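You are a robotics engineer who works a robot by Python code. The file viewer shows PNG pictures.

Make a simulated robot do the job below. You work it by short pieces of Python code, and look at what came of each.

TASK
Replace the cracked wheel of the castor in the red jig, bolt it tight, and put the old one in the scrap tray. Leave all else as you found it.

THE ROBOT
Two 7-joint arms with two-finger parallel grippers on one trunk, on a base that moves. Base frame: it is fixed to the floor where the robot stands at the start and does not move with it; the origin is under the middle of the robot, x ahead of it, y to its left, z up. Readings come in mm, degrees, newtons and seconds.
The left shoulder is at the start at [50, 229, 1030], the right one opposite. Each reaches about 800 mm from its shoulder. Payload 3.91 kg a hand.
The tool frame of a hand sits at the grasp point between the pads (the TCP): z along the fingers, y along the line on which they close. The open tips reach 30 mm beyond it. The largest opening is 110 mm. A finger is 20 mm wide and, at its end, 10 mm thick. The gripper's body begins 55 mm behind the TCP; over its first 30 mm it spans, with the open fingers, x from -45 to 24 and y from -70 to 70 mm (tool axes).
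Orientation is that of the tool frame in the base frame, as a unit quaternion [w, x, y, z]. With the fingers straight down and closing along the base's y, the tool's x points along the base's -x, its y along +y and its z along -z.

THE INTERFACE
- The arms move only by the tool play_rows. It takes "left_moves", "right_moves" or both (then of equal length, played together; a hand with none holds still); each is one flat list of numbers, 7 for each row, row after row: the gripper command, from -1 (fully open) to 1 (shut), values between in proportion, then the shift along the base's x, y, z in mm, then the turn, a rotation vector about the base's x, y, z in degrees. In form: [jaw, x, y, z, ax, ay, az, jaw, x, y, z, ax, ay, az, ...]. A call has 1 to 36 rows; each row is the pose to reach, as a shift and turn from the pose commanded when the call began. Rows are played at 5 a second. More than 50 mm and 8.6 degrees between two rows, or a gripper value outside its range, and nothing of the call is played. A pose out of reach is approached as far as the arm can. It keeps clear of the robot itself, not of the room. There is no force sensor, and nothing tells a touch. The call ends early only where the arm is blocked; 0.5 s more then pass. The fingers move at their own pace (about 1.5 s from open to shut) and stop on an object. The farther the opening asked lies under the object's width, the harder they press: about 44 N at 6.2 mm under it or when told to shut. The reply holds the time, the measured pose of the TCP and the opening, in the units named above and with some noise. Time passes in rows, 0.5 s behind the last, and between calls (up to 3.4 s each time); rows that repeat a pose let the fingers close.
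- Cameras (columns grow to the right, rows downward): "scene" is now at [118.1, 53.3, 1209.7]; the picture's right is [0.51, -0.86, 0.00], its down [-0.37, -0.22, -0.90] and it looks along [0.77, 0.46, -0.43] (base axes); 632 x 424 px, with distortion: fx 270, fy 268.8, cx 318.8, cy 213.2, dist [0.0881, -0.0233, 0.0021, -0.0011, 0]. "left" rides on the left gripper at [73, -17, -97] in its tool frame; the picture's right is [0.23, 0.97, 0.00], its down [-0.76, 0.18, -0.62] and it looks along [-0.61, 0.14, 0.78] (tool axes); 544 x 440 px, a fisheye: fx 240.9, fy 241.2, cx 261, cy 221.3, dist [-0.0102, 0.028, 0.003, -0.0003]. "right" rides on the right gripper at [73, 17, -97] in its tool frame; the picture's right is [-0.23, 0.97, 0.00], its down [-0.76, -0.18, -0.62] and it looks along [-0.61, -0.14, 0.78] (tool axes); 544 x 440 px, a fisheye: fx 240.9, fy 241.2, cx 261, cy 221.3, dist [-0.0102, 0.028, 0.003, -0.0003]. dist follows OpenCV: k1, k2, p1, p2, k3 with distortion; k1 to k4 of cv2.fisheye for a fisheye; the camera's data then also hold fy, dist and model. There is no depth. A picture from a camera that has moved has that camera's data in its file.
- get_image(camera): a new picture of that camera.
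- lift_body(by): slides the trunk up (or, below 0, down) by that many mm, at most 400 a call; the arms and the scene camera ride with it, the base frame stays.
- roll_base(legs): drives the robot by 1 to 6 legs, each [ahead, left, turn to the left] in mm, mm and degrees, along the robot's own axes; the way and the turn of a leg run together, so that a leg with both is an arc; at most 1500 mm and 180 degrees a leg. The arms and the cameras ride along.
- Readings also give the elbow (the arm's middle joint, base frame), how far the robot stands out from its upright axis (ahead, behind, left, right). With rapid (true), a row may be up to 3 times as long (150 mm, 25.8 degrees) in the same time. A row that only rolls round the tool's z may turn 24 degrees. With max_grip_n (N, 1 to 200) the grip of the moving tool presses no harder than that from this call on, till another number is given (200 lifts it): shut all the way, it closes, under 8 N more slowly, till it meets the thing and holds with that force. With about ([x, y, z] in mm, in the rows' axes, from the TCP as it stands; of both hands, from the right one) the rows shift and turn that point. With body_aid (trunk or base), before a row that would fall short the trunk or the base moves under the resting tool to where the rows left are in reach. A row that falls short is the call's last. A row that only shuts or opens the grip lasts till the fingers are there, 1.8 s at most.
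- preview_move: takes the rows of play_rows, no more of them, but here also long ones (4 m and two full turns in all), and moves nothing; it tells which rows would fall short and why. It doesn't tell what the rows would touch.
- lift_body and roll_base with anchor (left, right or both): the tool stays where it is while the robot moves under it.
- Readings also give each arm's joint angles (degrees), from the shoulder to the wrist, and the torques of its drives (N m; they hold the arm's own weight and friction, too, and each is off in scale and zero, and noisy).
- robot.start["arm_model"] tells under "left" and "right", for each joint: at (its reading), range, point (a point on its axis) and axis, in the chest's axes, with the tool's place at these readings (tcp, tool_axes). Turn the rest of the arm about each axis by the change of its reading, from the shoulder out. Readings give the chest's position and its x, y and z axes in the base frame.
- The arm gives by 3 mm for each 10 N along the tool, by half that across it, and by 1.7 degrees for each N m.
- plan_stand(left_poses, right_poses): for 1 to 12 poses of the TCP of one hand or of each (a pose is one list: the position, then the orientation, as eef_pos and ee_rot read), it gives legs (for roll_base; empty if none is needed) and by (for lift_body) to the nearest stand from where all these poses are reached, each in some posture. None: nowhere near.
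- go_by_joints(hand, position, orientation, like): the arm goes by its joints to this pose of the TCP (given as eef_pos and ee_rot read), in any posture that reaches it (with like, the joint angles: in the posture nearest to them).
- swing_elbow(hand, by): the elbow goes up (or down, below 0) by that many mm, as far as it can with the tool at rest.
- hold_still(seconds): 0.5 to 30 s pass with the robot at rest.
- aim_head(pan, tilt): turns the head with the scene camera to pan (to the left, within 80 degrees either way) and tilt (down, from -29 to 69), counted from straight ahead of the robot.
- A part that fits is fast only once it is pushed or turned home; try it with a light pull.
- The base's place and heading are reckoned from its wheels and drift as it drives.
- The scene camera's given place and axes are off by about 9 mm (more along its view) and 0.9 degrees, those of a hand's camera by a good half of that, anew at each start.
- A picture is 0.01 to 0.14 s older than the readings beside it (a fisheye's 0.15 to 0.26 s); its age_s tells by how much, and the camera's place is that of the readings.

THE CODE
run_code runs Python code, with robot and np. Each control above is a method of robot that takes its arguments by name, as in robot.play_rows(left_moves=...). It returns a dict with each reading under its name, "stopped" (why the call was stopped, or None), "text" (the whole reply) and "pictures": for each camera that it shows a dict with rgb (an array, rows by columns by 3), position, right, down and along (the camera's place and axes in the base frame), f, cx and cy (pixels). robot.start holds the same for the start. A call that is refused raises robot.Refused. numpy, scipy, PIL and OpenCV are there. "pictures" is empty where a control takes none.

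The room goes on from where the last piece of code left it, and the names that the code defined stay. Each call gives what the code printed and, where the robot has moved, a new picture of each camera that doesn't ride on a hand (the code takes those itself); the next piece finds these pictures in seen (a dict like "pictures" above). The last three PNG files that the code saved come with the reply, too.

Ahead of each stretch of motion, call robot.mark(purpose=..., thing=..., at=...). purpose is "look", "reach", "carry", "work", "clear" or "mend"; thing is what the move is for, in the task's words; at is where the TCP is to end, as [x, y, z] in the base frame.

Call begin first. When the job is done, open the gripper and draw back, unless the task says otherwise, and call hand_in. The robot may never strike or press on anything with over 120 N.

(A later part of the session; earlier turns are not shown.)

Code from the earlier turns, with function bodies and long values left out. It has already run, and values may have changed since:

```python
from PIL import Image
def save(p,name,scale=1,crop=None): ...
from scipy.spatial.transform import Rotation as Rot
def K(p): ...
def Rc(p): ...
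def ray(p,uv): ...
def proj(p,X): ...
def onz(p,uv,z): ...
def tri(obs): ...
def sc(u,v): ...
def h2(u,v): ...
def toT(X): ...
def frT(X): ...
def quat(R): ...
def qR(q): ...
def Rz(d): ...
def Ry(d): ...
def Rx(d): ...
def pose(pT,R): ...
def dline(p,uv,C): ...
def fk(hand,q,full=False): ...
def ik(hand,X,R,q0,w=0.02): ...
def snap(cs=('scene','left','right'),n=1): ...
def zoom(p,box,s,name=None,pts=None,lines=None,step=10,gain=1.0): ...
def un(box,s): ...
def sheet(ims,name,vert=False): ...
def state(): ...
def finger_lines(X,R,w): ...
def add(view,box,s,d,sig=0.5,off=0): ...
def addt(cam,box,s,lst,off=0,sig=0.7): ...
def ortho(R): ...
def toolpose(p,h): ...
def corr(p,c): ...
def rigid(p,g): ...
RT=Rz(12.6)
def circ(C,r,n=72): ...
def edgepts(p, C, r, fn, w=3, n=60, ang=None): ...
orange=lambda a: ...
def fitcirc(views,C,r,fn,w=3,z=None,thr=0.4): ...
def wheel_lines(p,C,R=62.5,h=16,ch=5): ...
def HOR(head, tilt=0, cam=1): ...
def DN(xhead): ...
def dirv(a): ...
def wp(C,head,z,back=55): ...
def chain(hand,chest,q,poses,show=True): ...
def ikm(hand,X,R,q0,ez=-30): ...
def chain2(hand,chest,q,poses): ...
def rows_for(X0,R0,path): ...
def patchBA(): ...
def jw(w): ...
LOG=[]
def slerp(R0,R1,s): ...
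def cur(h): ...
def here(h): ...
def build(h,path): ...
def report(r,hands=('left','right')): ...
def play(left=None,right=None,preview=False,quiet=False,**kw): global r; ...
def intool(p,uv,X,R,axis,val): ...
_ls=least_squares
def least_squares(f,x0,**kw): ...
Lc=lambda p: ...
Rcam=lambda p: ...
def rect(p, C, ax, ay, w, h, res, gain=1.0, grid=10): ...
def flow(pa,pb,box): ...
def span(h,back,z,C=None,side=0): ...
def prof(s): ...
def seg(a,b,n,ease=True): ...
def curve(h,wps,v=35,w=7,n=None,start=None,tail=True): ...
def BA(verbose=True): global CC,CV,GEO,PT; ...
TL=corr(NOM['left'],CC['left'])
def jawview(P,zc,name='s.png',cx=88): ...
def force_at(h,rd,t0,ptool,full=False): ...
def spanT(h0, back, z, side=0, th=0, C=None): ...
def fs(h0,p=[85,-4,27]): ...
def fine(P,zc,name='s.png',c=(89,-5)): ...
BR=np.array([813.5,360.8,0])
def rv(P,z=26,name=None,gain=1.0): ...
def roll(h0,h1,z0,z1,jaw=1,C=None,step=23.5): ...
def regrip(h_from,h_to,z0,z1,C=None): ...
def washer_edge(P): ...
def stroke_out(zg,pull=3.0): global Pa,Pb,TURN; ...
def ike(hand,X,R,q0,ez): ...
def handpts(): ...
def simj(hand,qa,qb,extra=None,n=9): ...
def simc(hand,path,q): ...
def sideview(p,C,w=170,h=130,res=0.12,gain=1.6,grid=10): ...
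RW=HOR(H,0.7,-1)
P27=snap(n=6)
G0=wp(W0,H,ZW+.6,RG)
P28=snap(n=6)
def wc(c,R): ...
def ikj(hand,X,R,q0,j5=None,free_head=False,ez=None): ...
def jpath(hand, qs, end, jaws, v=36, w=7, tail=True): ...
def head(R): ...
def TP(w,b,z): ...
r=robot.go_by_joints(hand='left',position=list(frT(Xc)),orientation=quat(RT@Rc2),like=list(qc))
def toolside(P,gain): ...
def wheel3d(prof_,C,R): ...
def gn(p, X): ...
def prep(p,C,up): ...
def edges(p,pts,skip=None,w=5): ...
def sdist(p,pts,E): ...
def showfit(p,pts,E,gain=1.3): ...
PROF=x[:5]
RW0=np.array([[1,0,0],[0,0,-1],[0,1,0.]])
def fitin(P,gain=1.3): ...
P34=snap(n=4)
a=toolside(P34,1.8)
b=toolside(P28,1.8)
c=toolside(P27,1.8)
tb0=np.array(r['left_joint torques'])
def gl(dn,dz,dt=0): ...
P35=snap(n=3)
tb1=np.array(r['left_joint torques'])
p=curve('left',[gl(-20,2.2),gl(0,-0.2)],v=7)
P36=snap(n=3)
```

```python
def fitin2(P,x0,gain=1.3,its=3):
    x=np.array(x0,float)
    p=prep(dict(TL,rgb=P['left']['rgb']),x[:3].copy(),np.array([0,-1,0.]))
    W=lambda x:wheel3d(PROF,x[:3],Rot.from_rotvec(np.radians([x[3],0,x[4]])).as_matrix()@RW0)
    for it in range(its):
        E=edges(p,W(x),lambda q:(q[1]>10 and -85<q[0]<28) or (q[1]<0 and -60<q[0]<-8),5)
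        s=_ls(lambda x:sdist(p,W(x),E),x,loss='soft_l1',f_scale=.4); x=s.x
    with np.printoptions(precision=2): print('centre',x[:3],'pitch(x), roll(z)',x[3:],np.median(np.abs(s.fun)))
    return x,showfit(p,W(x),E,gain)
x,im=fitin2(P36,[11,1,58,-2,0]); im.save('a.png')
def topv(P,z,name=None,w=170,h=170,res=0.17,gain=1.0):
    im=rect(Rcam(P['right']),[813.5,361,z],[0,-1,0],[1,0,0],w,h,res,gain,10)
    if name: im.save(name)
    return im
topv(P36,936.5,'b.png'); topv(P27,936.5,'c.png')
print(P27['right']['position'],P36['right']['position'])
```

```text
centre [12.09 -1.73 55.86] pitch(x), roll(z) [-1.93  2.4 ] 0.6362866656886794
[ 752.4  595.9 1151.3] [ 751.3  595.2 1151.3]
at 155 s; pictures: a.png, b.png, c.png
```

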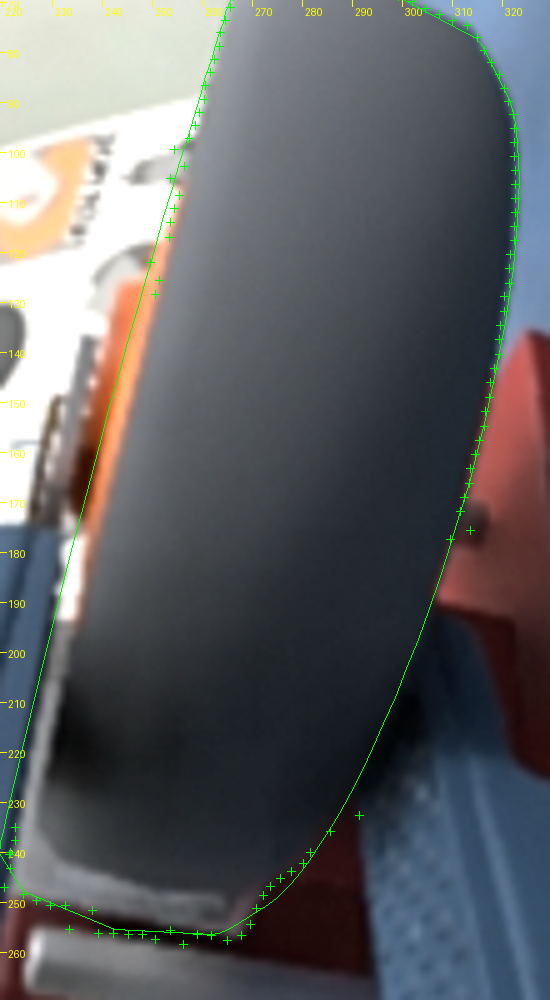

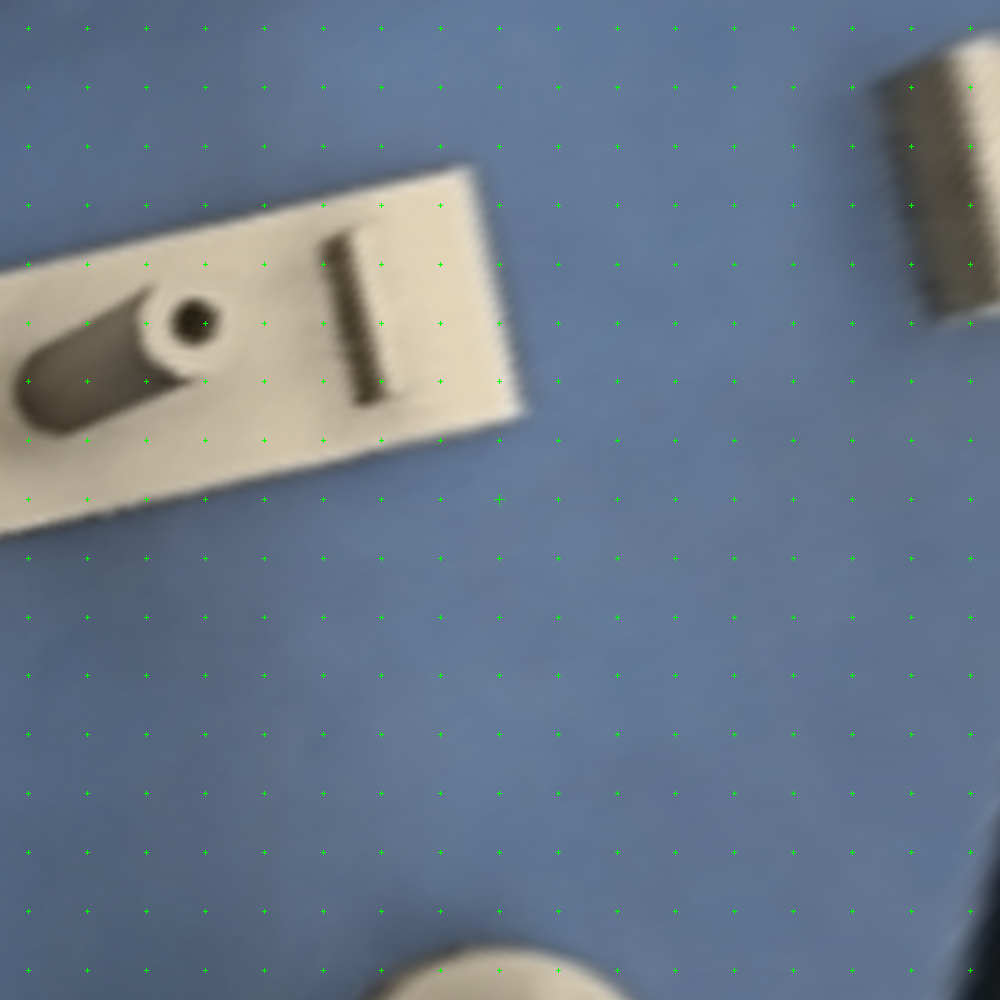

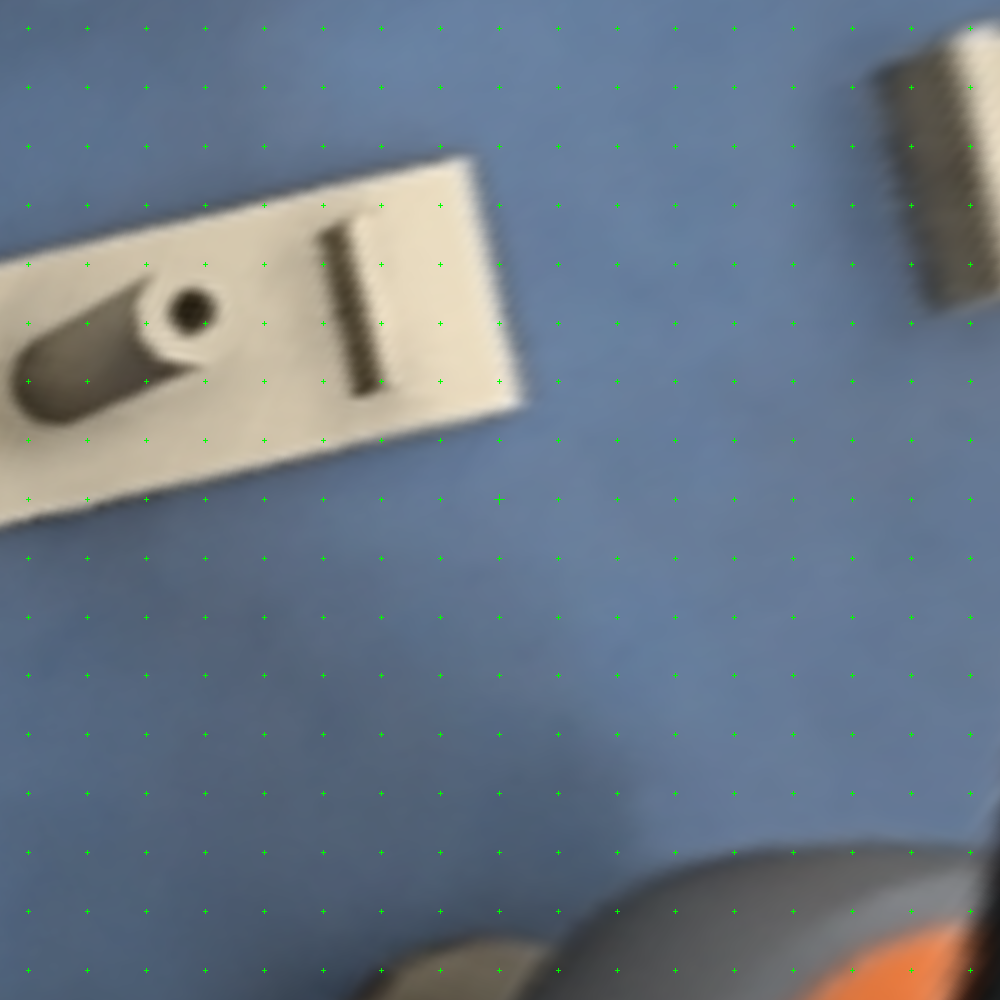

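```python
def cT(p):
    q=dict(p); q['position']=toT(np.array(p['position']))
    for k in ['right','down','along']: q[k]=RT.T@np.array(p[k])
    return q
RC0=cT(Rcam(P36['right']))
def topv(P,z,name=None,w=170,h=170,res=0.17,gain=1.0):
    im=rect(dict(RC0,rgb=P['right']['rgb']),[813.5,361,z],[0,-1,0],[1,0,0],w,h,res,gain,10)
    if name: im.save(name)
    return im
x,im=fitin2(P36,[10,1.5,65,-2,-1]); im.save('a.png')
topv(P36,936.5,'b.png'); topv(P27,936.5,'c.png')
```

```text
centre [12.36  0.87 62.83] pitch(x), roll(z) [-1.35  0.2 ] 0.25682350145211075
at 155 s; pictures: a.png, b.png, c.png
```

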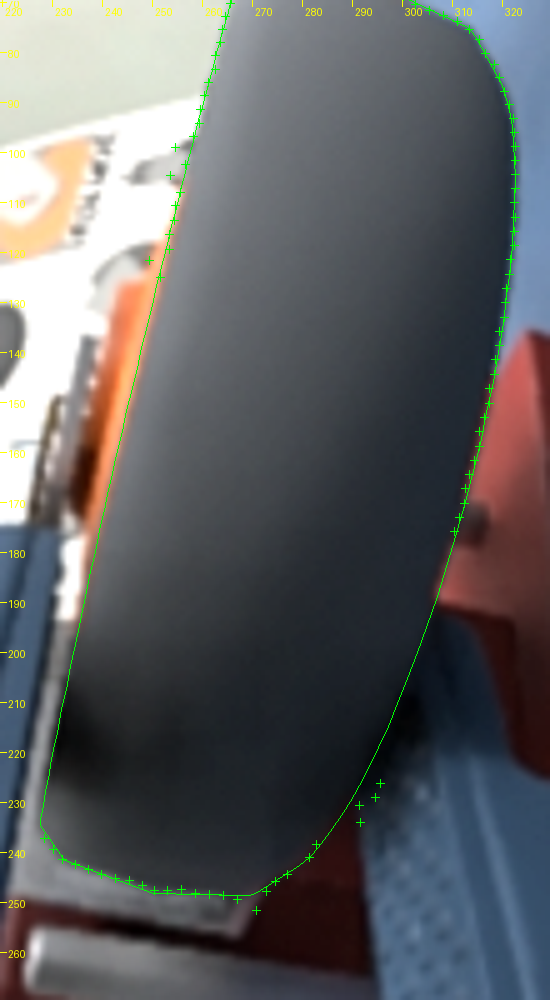

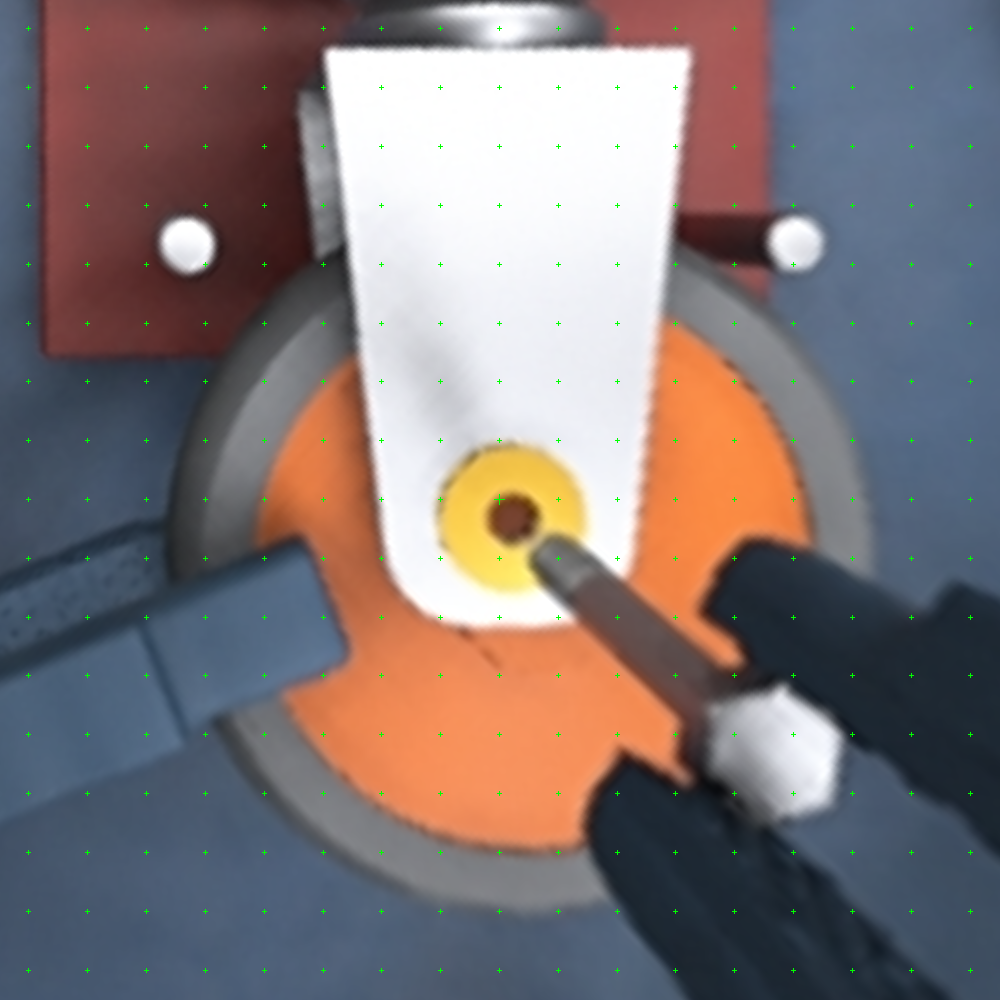

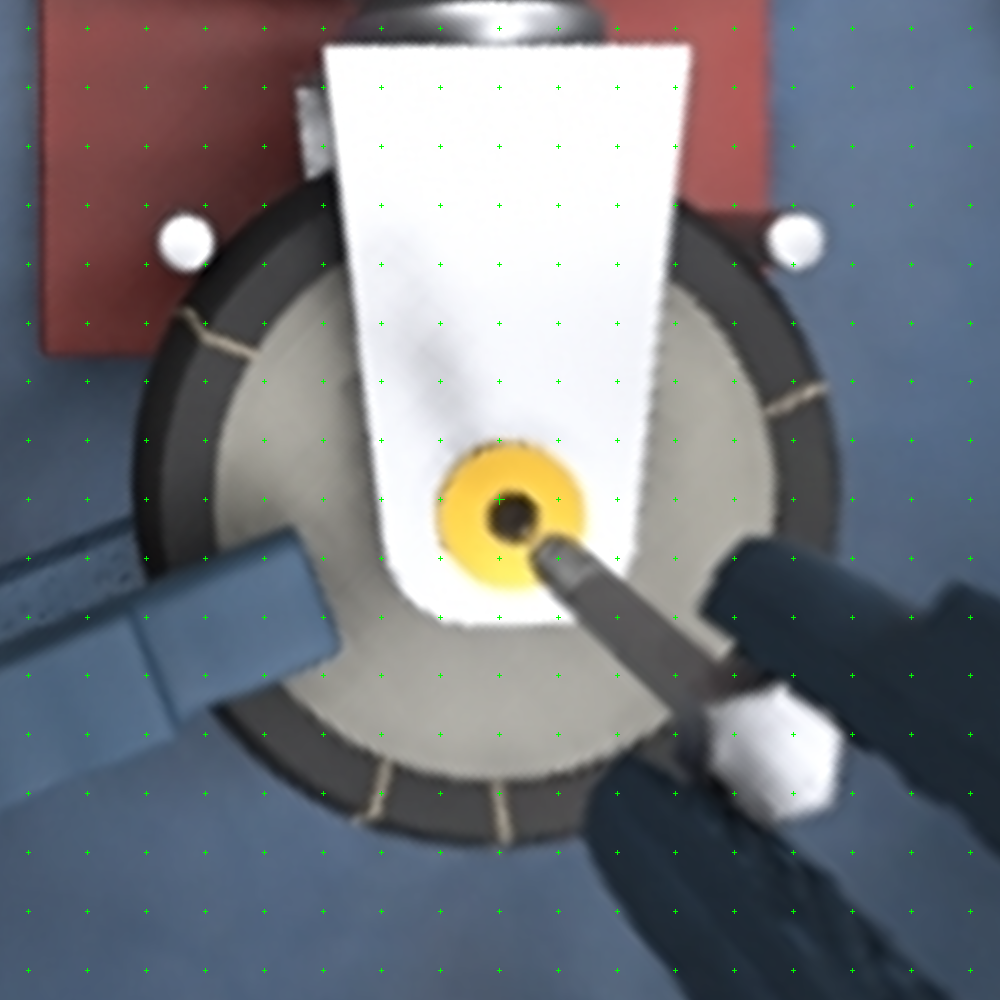

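```python
from scipy.ndimage import map_coordinates, gaussian_filter
def circ(P,z,c0,r0,angs,span=3,chan=None,sign=0):
    cam=dict(RC0); img=np.asarray(P['right']['rgb'],float)
    g=img.mean(2) if chan is None else img@np.array(chan,float)
    c=np.array(c0,float); rr=r0
    for it in range(3):
        pts=[]
        for a in angs:
            s=np.arange(-span,span+.01,.1)+rr; X=np.c_[c[0]+s*np.cos(np.radians(a)),c[1]+s*np.sin(np.radians(a)),np.full(len(s),z)]
            uv=proj(cam,X); v=map_coordinates(g,[uv[:,1],uv[:,0]],order=3); d=np.gradient(gaussian_filter(v,3))
            k=np.argmax(np.abs(d) if sign==0 else d*sign); pts.append(X[k,:2])
        pts=np.array(pts)
        s=_ls(lambda x:np.hypot(*(pts-x[:2]).T)-x[2],[c[0],c[1],rr],loss='soft_l1',f_scale=.2); c=s.x[:2]; rr=s.x[2]
    return np.round(np.r_[c,rr,np.median(np.abs(s.fun))],2)
angs=list(range(40,85,4))+list(range(135,195,4))+list(range(275,320,4))
print('old',circ(P27,936.5,[814,361.5],47.5,angs,sign=-1))
print('new',circ(P36,936.5,[803,355.5],47.5,[a for a in angs if not 80<a<140],chan=[1,0,-1],sign=-1))
for P in (P27,P36):
    print('washer',circ(P,946.6,[813.5,361],12,[a for a in range(0,360,8) if not 195<a<260],2,chan=[1,1,-2],sign=-1),'pins',circ(P,936.5,[857,414],4.7,range(0,360,15),2,sign=-1),circ(P,936.5,[857,310.5],4.7,range(0,360,15),2,sign=-1))
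```

```text
old [813.6 361.9  47.7   0.1]
new [801.7 355.2  47.6   0.2]
washer [813.1 361.8  11.8   0.1] pins [857.2 414.3   4.5   0.1] [857.5 310.7   4.6   0.1]
washer [812.8 361.7  11.8   0.1] pins [856.8 414.1   4.5   0.1] [857.  310.8   4.5   0.1]
at 155 s; pictures: none, as the robot has not moved
```

```python
robot.mark(purpose='carry',thing='new wheel',at=frT(G0+[11.2,6.5,-0.4]).tolist())
tb2=np.array(r['left_joint torques'])
p=curve('left',[gl(11.2,-0.4,6.5)],v=5)
play(left=p,max_grip_n=30)
P37=snap(n=3)
x,im=fitin2(P37,[12.4,0.9,62.8,-1.3,0]); im.save('a.png')
topv(P37,936.5,'b.png')
print(force_at('left',r,tb2,[12,0,62])[0], r['left_width'], r['right_width'])
angs2=list(range(40,80,4))+list(range(130,195,4))+list(range(275,320,4))
print('new',circ(P37,936.5,[813,361.5],47.5,angs2,chan=[1,0,-1],sign=-1))
P=P37;print('washer',circ(P,946.6,[813.5,361],12,[a for a in range(0,360,8) if not 195<a<260],2,chan=[1,1,-2],sign=-1),'pins',circ(P,936.5,[857,414],4.7,range(0,360,15),2,sign=-1),circ(P,936.5,[857,310.5],4.7,range(0,360,15),2,sign=-1))
```

```text
left t 156.4 at [801.9  425.83 921.7 ] dev [0.13 0.14 0.5 ] rdev [-0.35  0.01  0.04] w 36.6 
   q [78.8, 47.4, -115.0, 117.5, -92.4, -26.2, -109.3] tq [11.19, -0.31, 6.21, 1.97, -0.17, -1.06, 0.0] elbow [ 654.  860. 1057.]
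centre [14.03  0.06 60.58] pitch(x), roll(z) [-1.51  0.8 ] 0.24139122236858057
[ 1.8 -3.   0.4] 36.6 13.2
new [811.6 361.9  47.7   0.1]
washer [812.8 361.4  11.8   0. ] pins [856.8 413.8   4.5   0.1] [857.2 310.4   4.5   0.1]
at 156 s; pictures: scene, a.png, b.png
```

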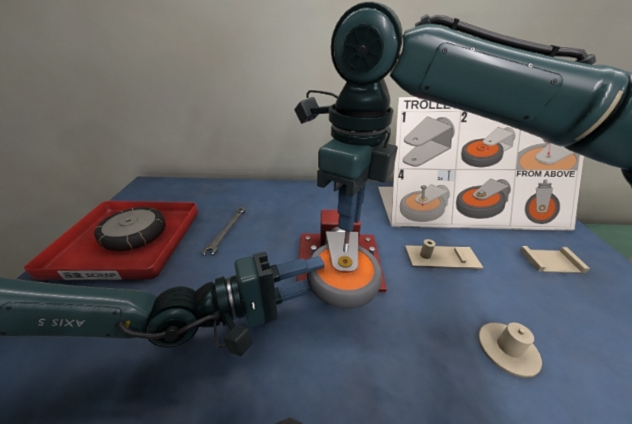

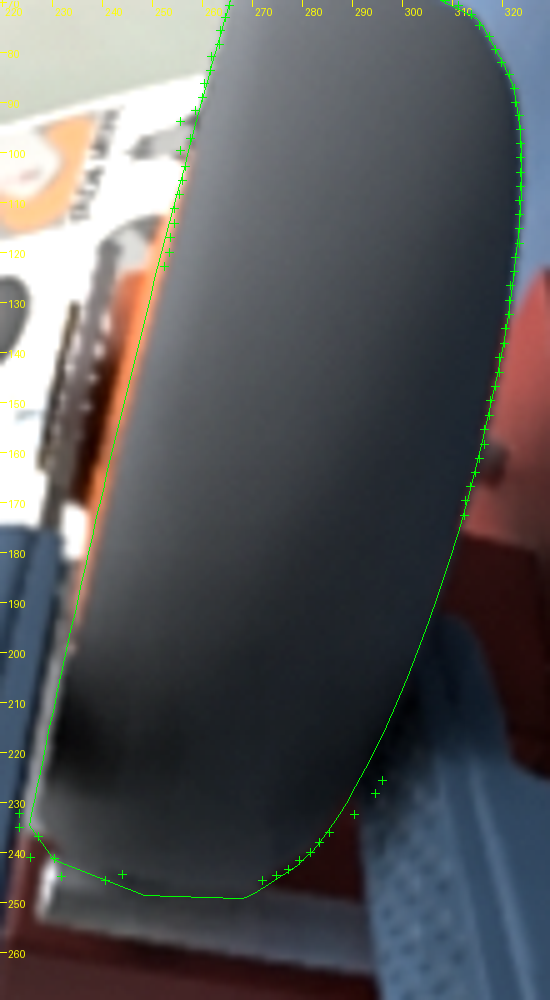

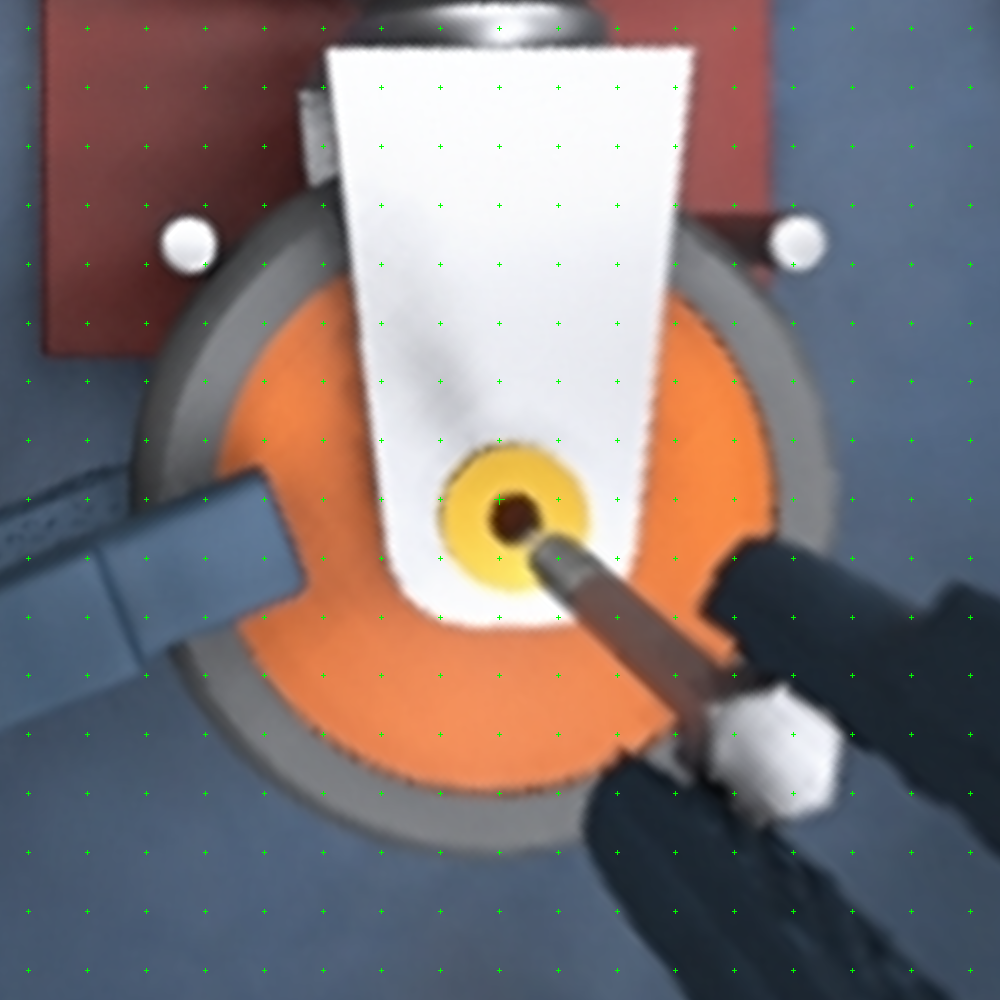

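```python
LC=cT(Lc(P37['left'])); print(LC['position'],RC0['position'])
sideview(LC,np.array([813.,361.5,980]),w=110,h=120,res=0.12,gain=1.0).save('a.png')
sideview(dict(RC0,rgb=P37['right']['rgb']),np.array([813.,361.5,985]),w=60,h=120,res=0.12,gain=1.0).save('b.png')
SC=cT(P37['scene']); zoom(P37['scene'],(320,200,372,280),12,'c.png')
```

```text
[697.7 479.5 942.4] [ 863.9  418.4 1146. ]
at 156 s; pictures: a.png, b.png, c.png
```

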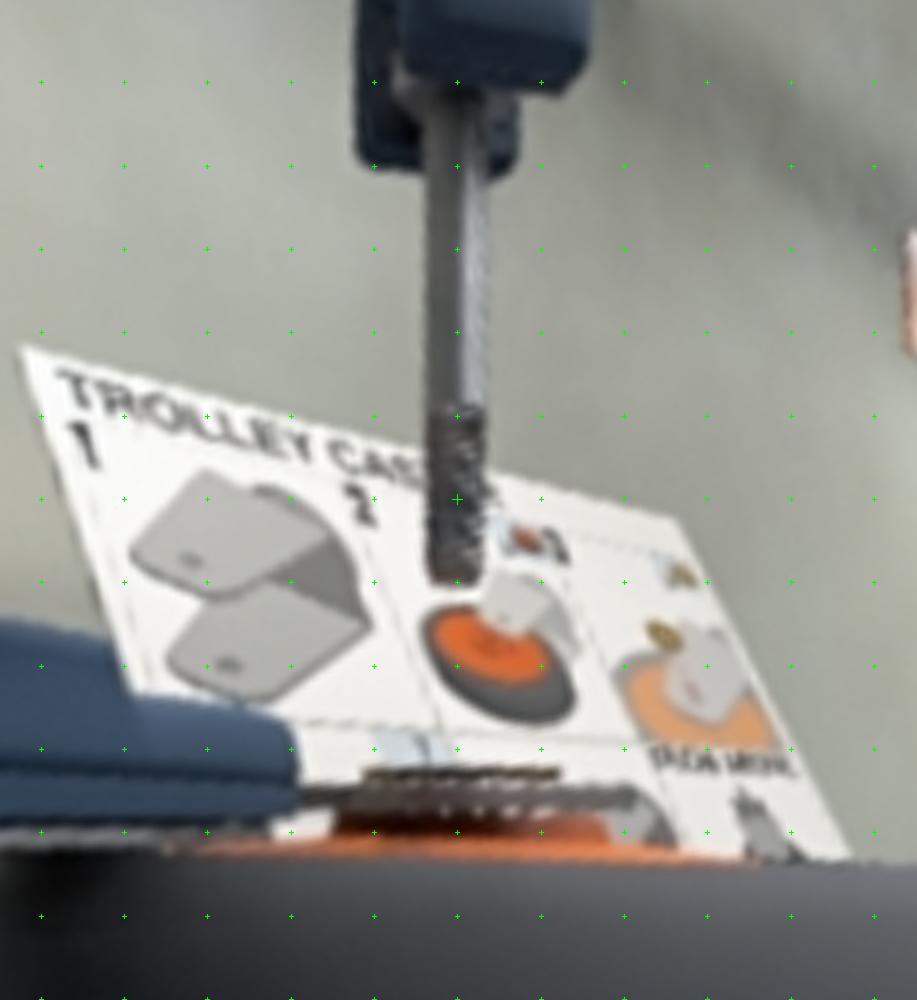

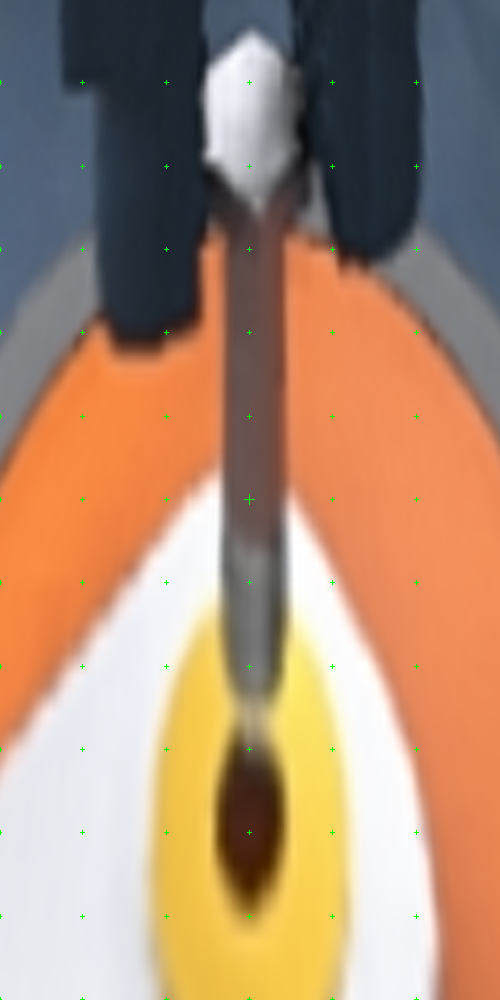

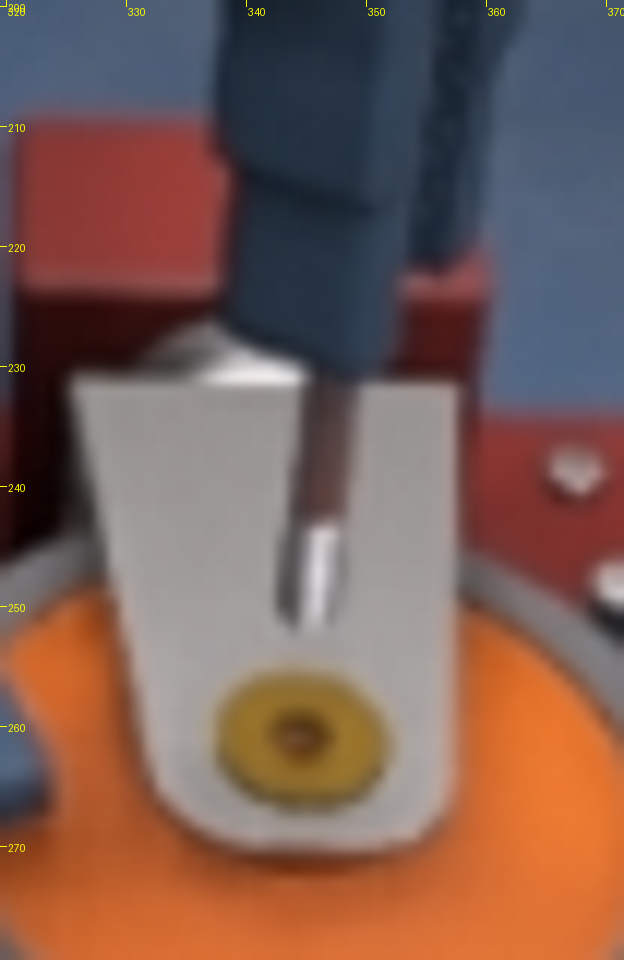

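```python
BI=BR+[-0.2,-0.8,0]
robot.mark(purpose='carry',thing='bolt',at=frT(BI+[0,0,1035]).tolist())
pr=curve('right',[(1,BI+[0,0,1035],DN(420.5))],v=7)
pl=curve('left',[gl(13.0,-0.4,6.2)],v=5,n=len(pr))
play(left=pl,right=pr)
tr1=np.array(r['right_joint torques'])
P38=snap(n=3)
def views(P,zc=965,h=80):
    LC=cT(Lc(P['left'])); RCx=cT(Rcam(P['right']))
    a=sideview(LC,np.array([813.,361.5,zc]),w=70,h=h,res=0.08,gain=1.0)
    b=sideview(RCx,np.array([813.,361.5,zc-10]),w=50,h=h,res=0.08,gain=1.0)
    im=Image.new('RGB',(a.width+b.width,a.height)); im.paste(a,(0,0)); im.paste(b,(a.width,0)); return im
views(P38).save('a.png')
RC0=cT(Rcam(P38['right'])); topv(P38,936.5,'b.png'); P=P38
print('new',circ(P,936.5,[813,361.5],47.5,[a for a in angs2 if a<180 or a>290],chan=[1,0,-1],sign=-1))
print('washer',circ(P,946.6,[813.5,361],12,[a for a in range(0,360,8) if not 180<a<275],2,chan=[1,1,-2],sign=-1),'pins',circ(P,936.5,[857,414],4.7,range(0,360,15),2,sign=-1),circ(P,936.5,[857,310.5],4.7,range(0,360,15),2,sign=-1))
```

```text
left t 157.9 at [802.32 425.84 921.3 ] dev [-1.26  0.45  0.1 ] rdev [-0.74 -0.11 -0.06] w 36.6 
   q [78.6, 47.1, -115.2, 117.0, -93.5, -26.7, -108.3] tq [10.3, -0.11, 5.08, 1.33, 0.0, -0.47, -0.05] elbow [ 655.  857. 1055.]
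right t 157.9 at [ 813.51  359.5  1036.4 ] dev [ 0.21 -0.5   1.4 ] rdev [0.   0.   0.07] w 13.2 
   q [100.6, 23.5, -82.2, 97.6, 101.5, -100.7, -164.9] tq [10.29, 1.57, 5.82, -0.58, -0.02, 0.0, 0.03] elbow [ 719.   84. 1167.]
new [814.  363.4  47.3   0.1]
washer [814.4 363.2  11.7   0.1] pins [858.2 414.9   4.5   0. ] [858.  312.5   4.5   0.1]
at 158 s; pictures: scene, a.png, b.png
```

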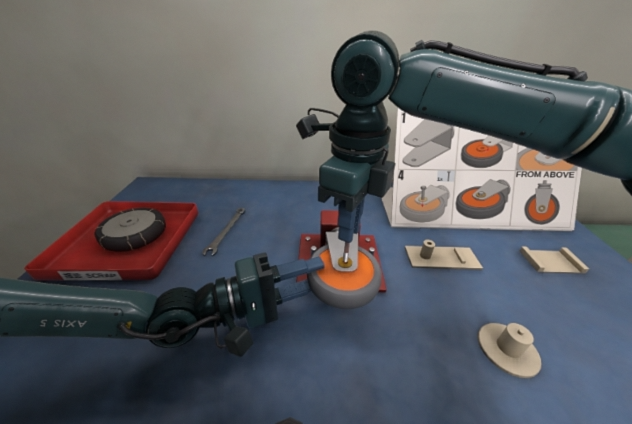

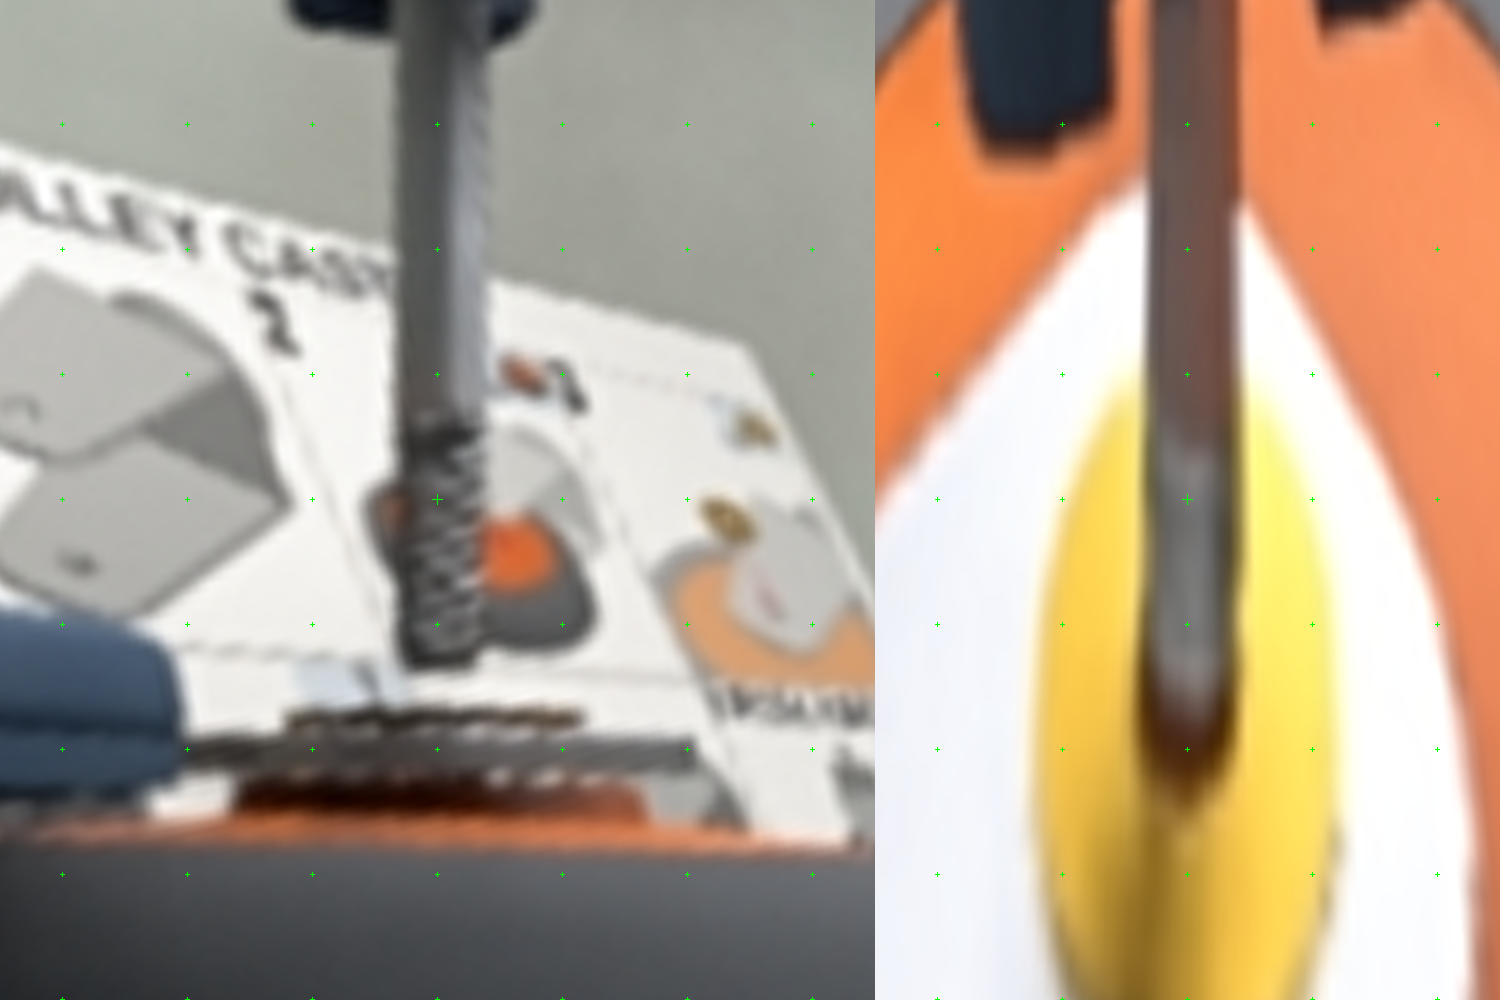

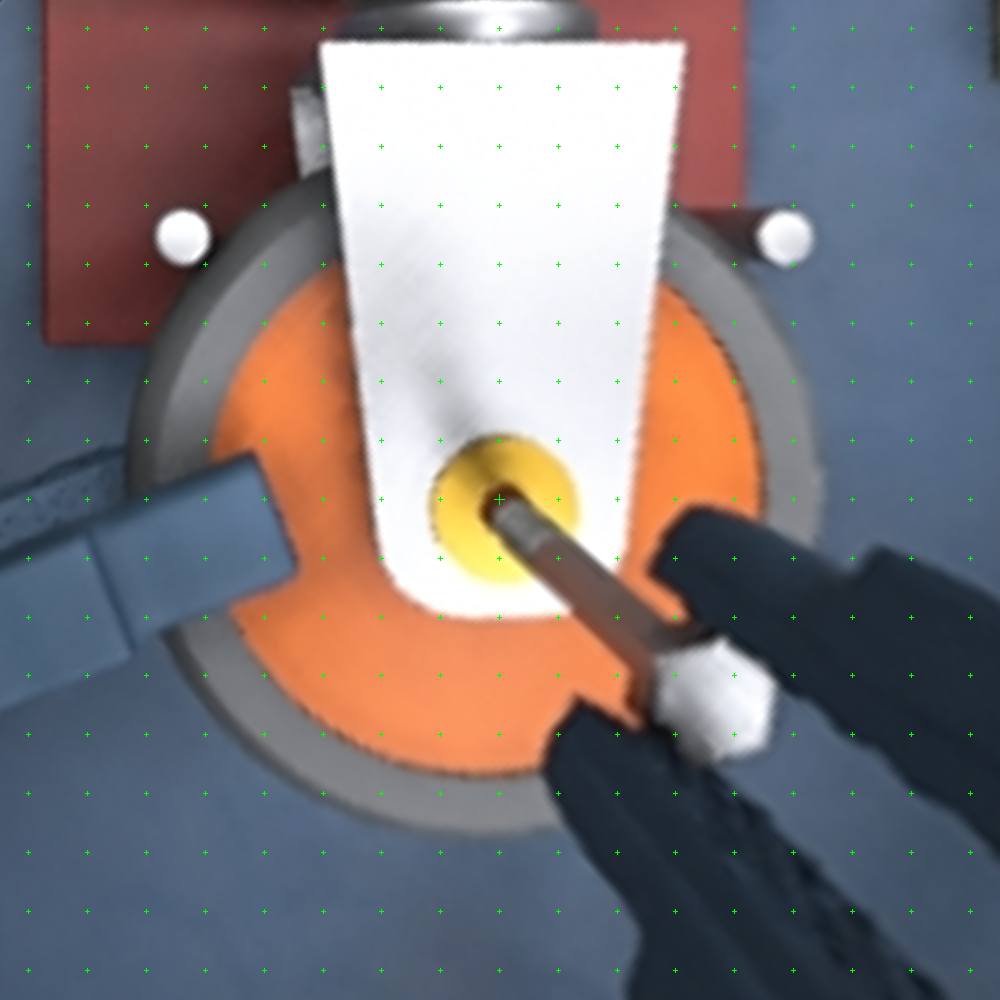

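```python
BI=BR+[0.2,-0.6,0]
robot.mark(purpose='carry',thing='bolt',at=frT(BI+[0,0,1017]).tolist())
pr=curve('right',[(1,BI+[0,0,1017],DN(420.5))],v=4.5)
play(right=pr)
print(force_at('right',r,tr1,[0,0,80])[0])
P39=snap(n=3); views(P39,955).save('a.png'); rv(P39,26,'b.png')
```

```text
right t 159.7 at [ 813.3   359.44 1016.5 ] dev [-0.4  -0.76 -0.5 ] rdev [0.   0.   0.07] w 13.2 
   q [98.7, 23.9, -83.1, 98.8, 99.7, -99.2, -164.6] tq [10.35, 2.13, 5.68, -0.7, -0.01, 0.06, 0.02] elbow [ 719.   77. 1154.]
[ 0.1  0.2 -0.2]
at 160 s; pictures: scene, a.png, b.png
```

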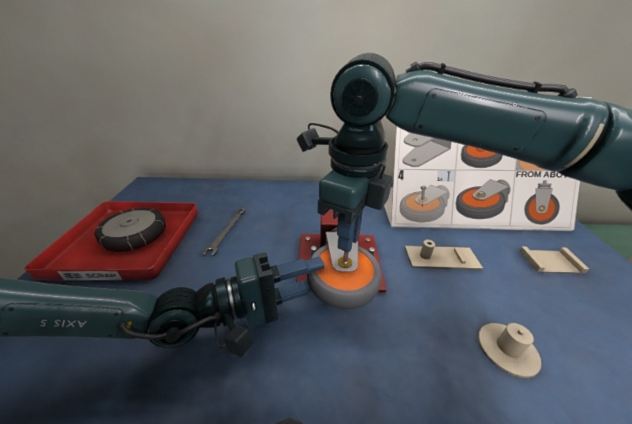

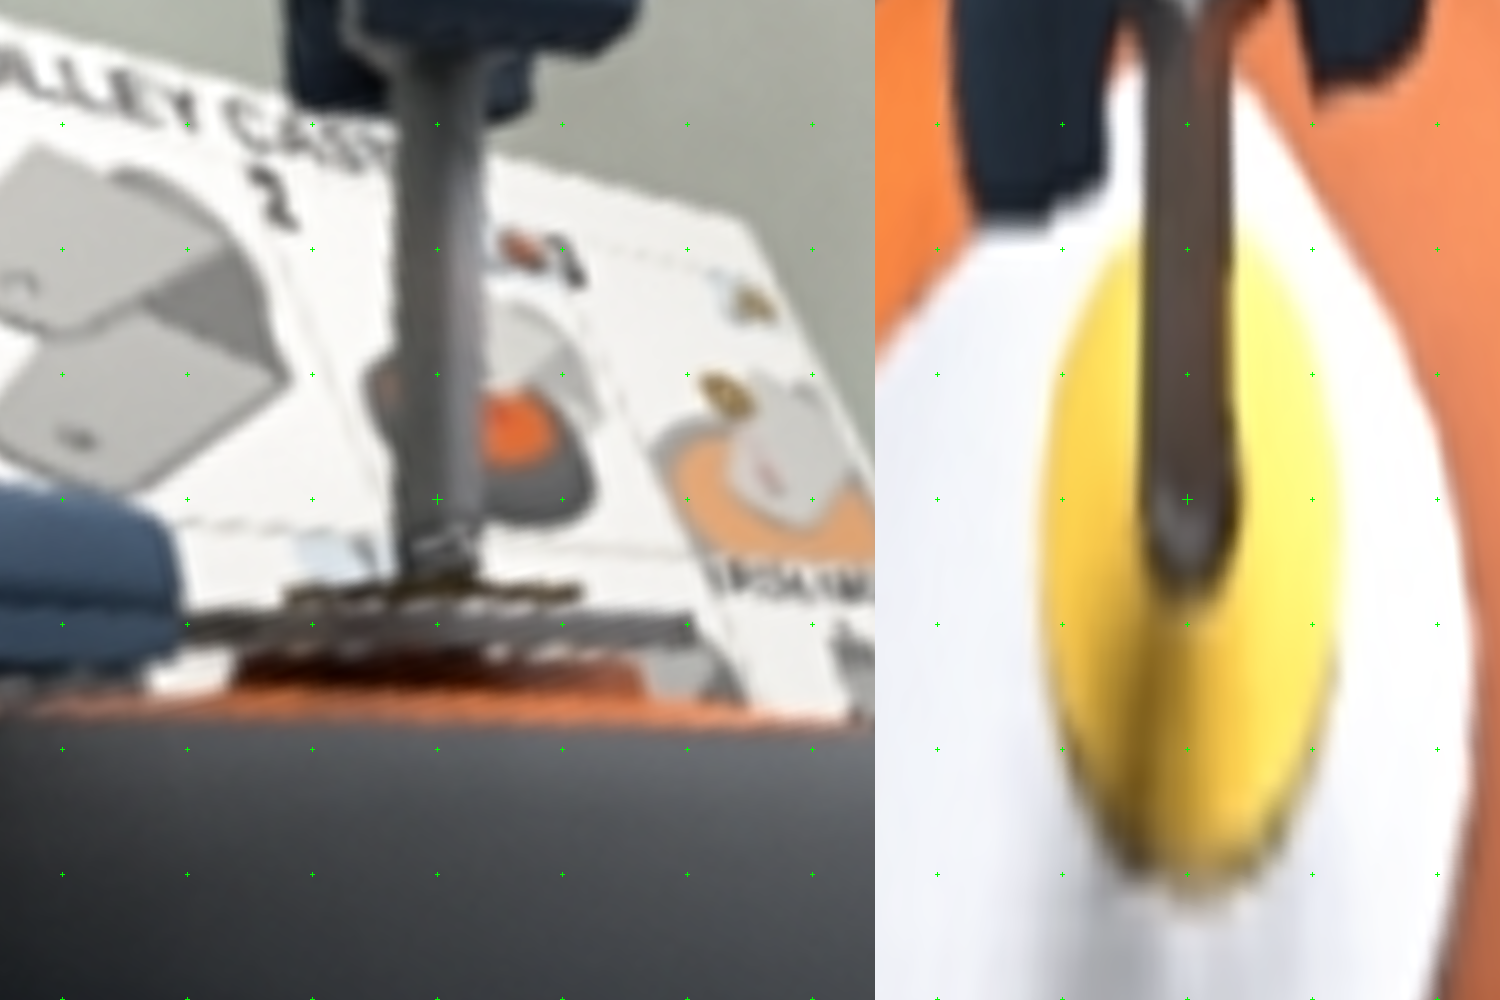

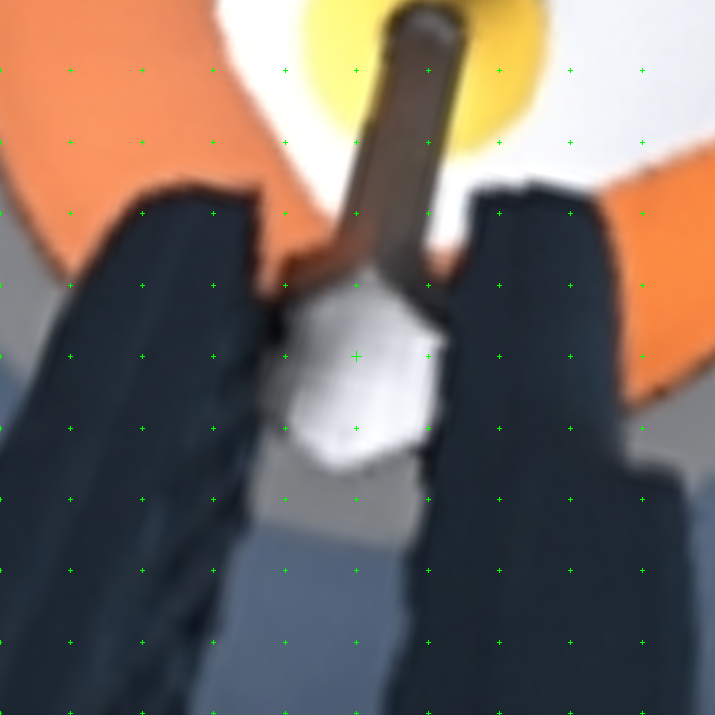

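```python
robot.mark(purpose='carry',thing='bolt',at=frT(BI+[0,0,980.6]).tolist())
GL=cur('left')[0]
GB=GL-62*dirv(-68)+[0,0,10]
pl=[(jw(52),GL,RW)]*1+curve('left',[(jw(54),GL-34*dirv(-68)+[0,0,2],RW),(jw(60),GB,RW)],v=11,start=(jw(52),GL,RW))
pr=curve('right',[(1,BI+[0,0,988],DN(420.5)),(1,BI+[0,0,980.6],DN(420.5))],v=5,n=len(pl)+2)
print(len(pl),len(pr),[round(q[1][2],1) for q in pr])
play(left=pl,right=pr)
print(force_at('right',r,tr1,[0,0,80])[0])
P40=snap(n=3); views(P40,955).save('a.png'); rv(P40,26,'b.png')
```

```text
11 13 [np.float64(1015.7), np.float64(1012.8), np.float64(1009.0), np.float64(1005.1), np.float64(1001.3), np.float64(997.5), np.float64(993.7), np.float64(989.9), np.float64(986.0), np.float64(983.2), np.float64(981.4), np.float64(980.8), np.float64(980.6)]
left t 162.5 at [780.4 483.2 932.2] dev [0.05 0.33 1.  ] rdev [ 0.31 -0.02 -0.04] w 59.4 
   q [85.0, 58.7, -122.4, 123.1, -107.1, -27.7, -96.5] tq [9.28, -0.19, 5.36, 2.22, -0.11, -1.07, 0.01] elbow [ 610.  900. 1084.]
right t 162.5 at [813.02 360.02 980.6 ] dev [-0.68 -0.18  0.  ] rdev [0.   0.   0.07] w 13.3 
   q [95.0, 24.4, -85.1, 100.4, 95.9, -96.2, -164.2] tq [9.64, 1.76, 5.24, -0.13, -0.08, 0.04, 0.09] elbow [ 721.   76. 1135.]
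[ 0.1  0.1 -2. ]
at 163 s; pictures: scene, a.png, b.png
```

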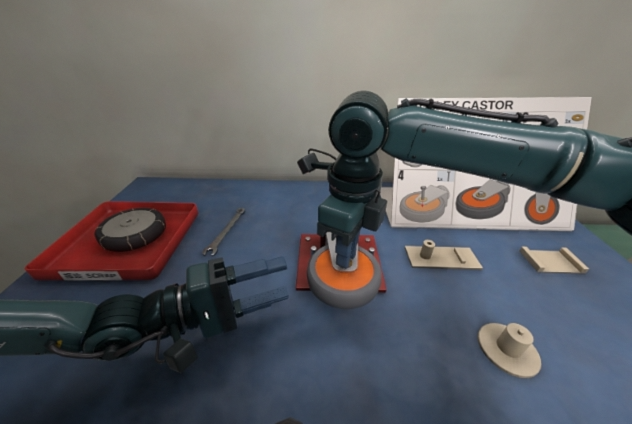

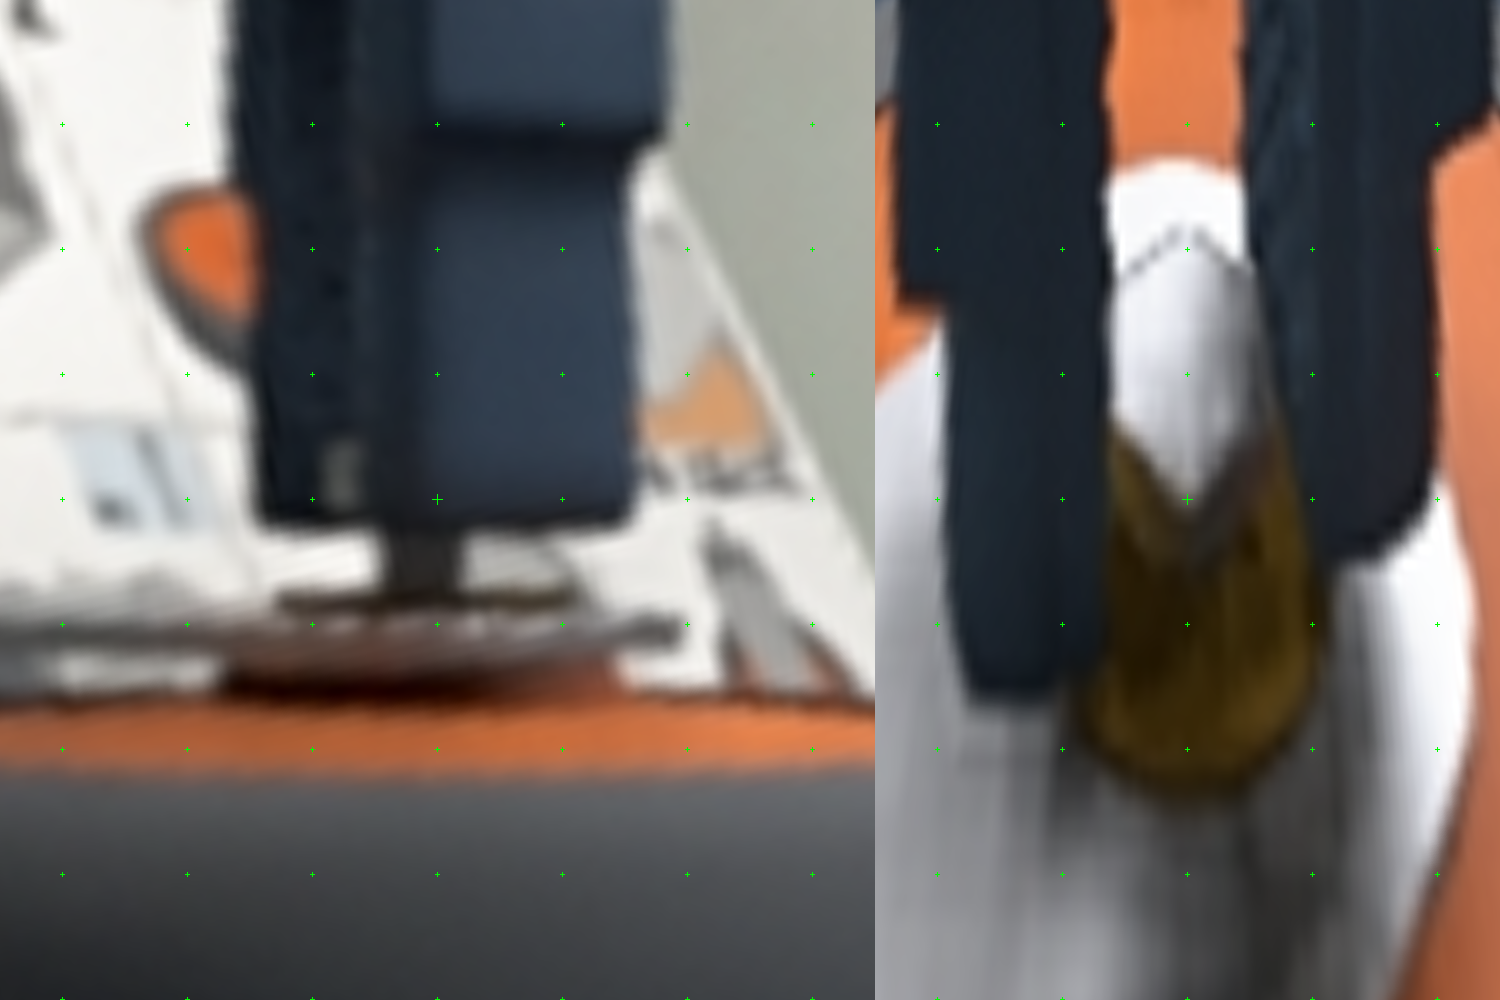

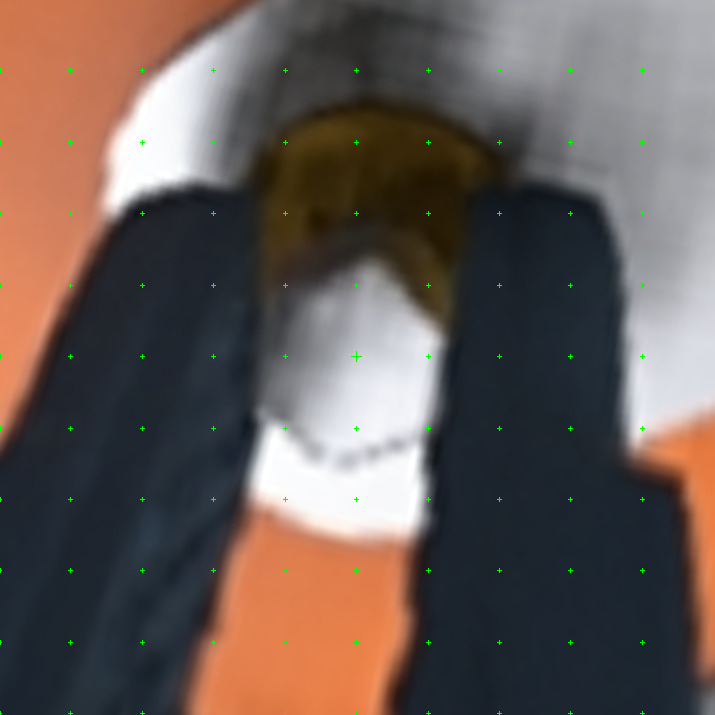

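```python
BI=BR+[0.2,-0.3,0]
robot.mark(purpose='work',thing='bolt',at=frT(BI+[0,0,978.3]).tolist())
p=roll(420.5,120.5,979.8,978.3,1,BI)
play(right=p)
print(force_at('right',r,tr1,[0,0,30])[0])
P41=snap(n=3); views(P41,955,50).save('a.png'); rv(P41,26,'b.png')
```

```text
right t 166.0 at [813.99 360.72 980.  ] dev [0.29 0.22 1.7 ] rdev [ 0.05 -0.32 -0.02] w 13.3 
   q [107.5, 24.0, -100.0, 100.5, 105.0, -84.6, 134.0] tq [8.79, 1.25, 3.9, -0.26, 1.23, -0.18, 0.08] elbow [ 714.   80. 1190.]
[-5.   0.4 -3.2]
at 166 s; pictures: scene, a.png, b.png
```

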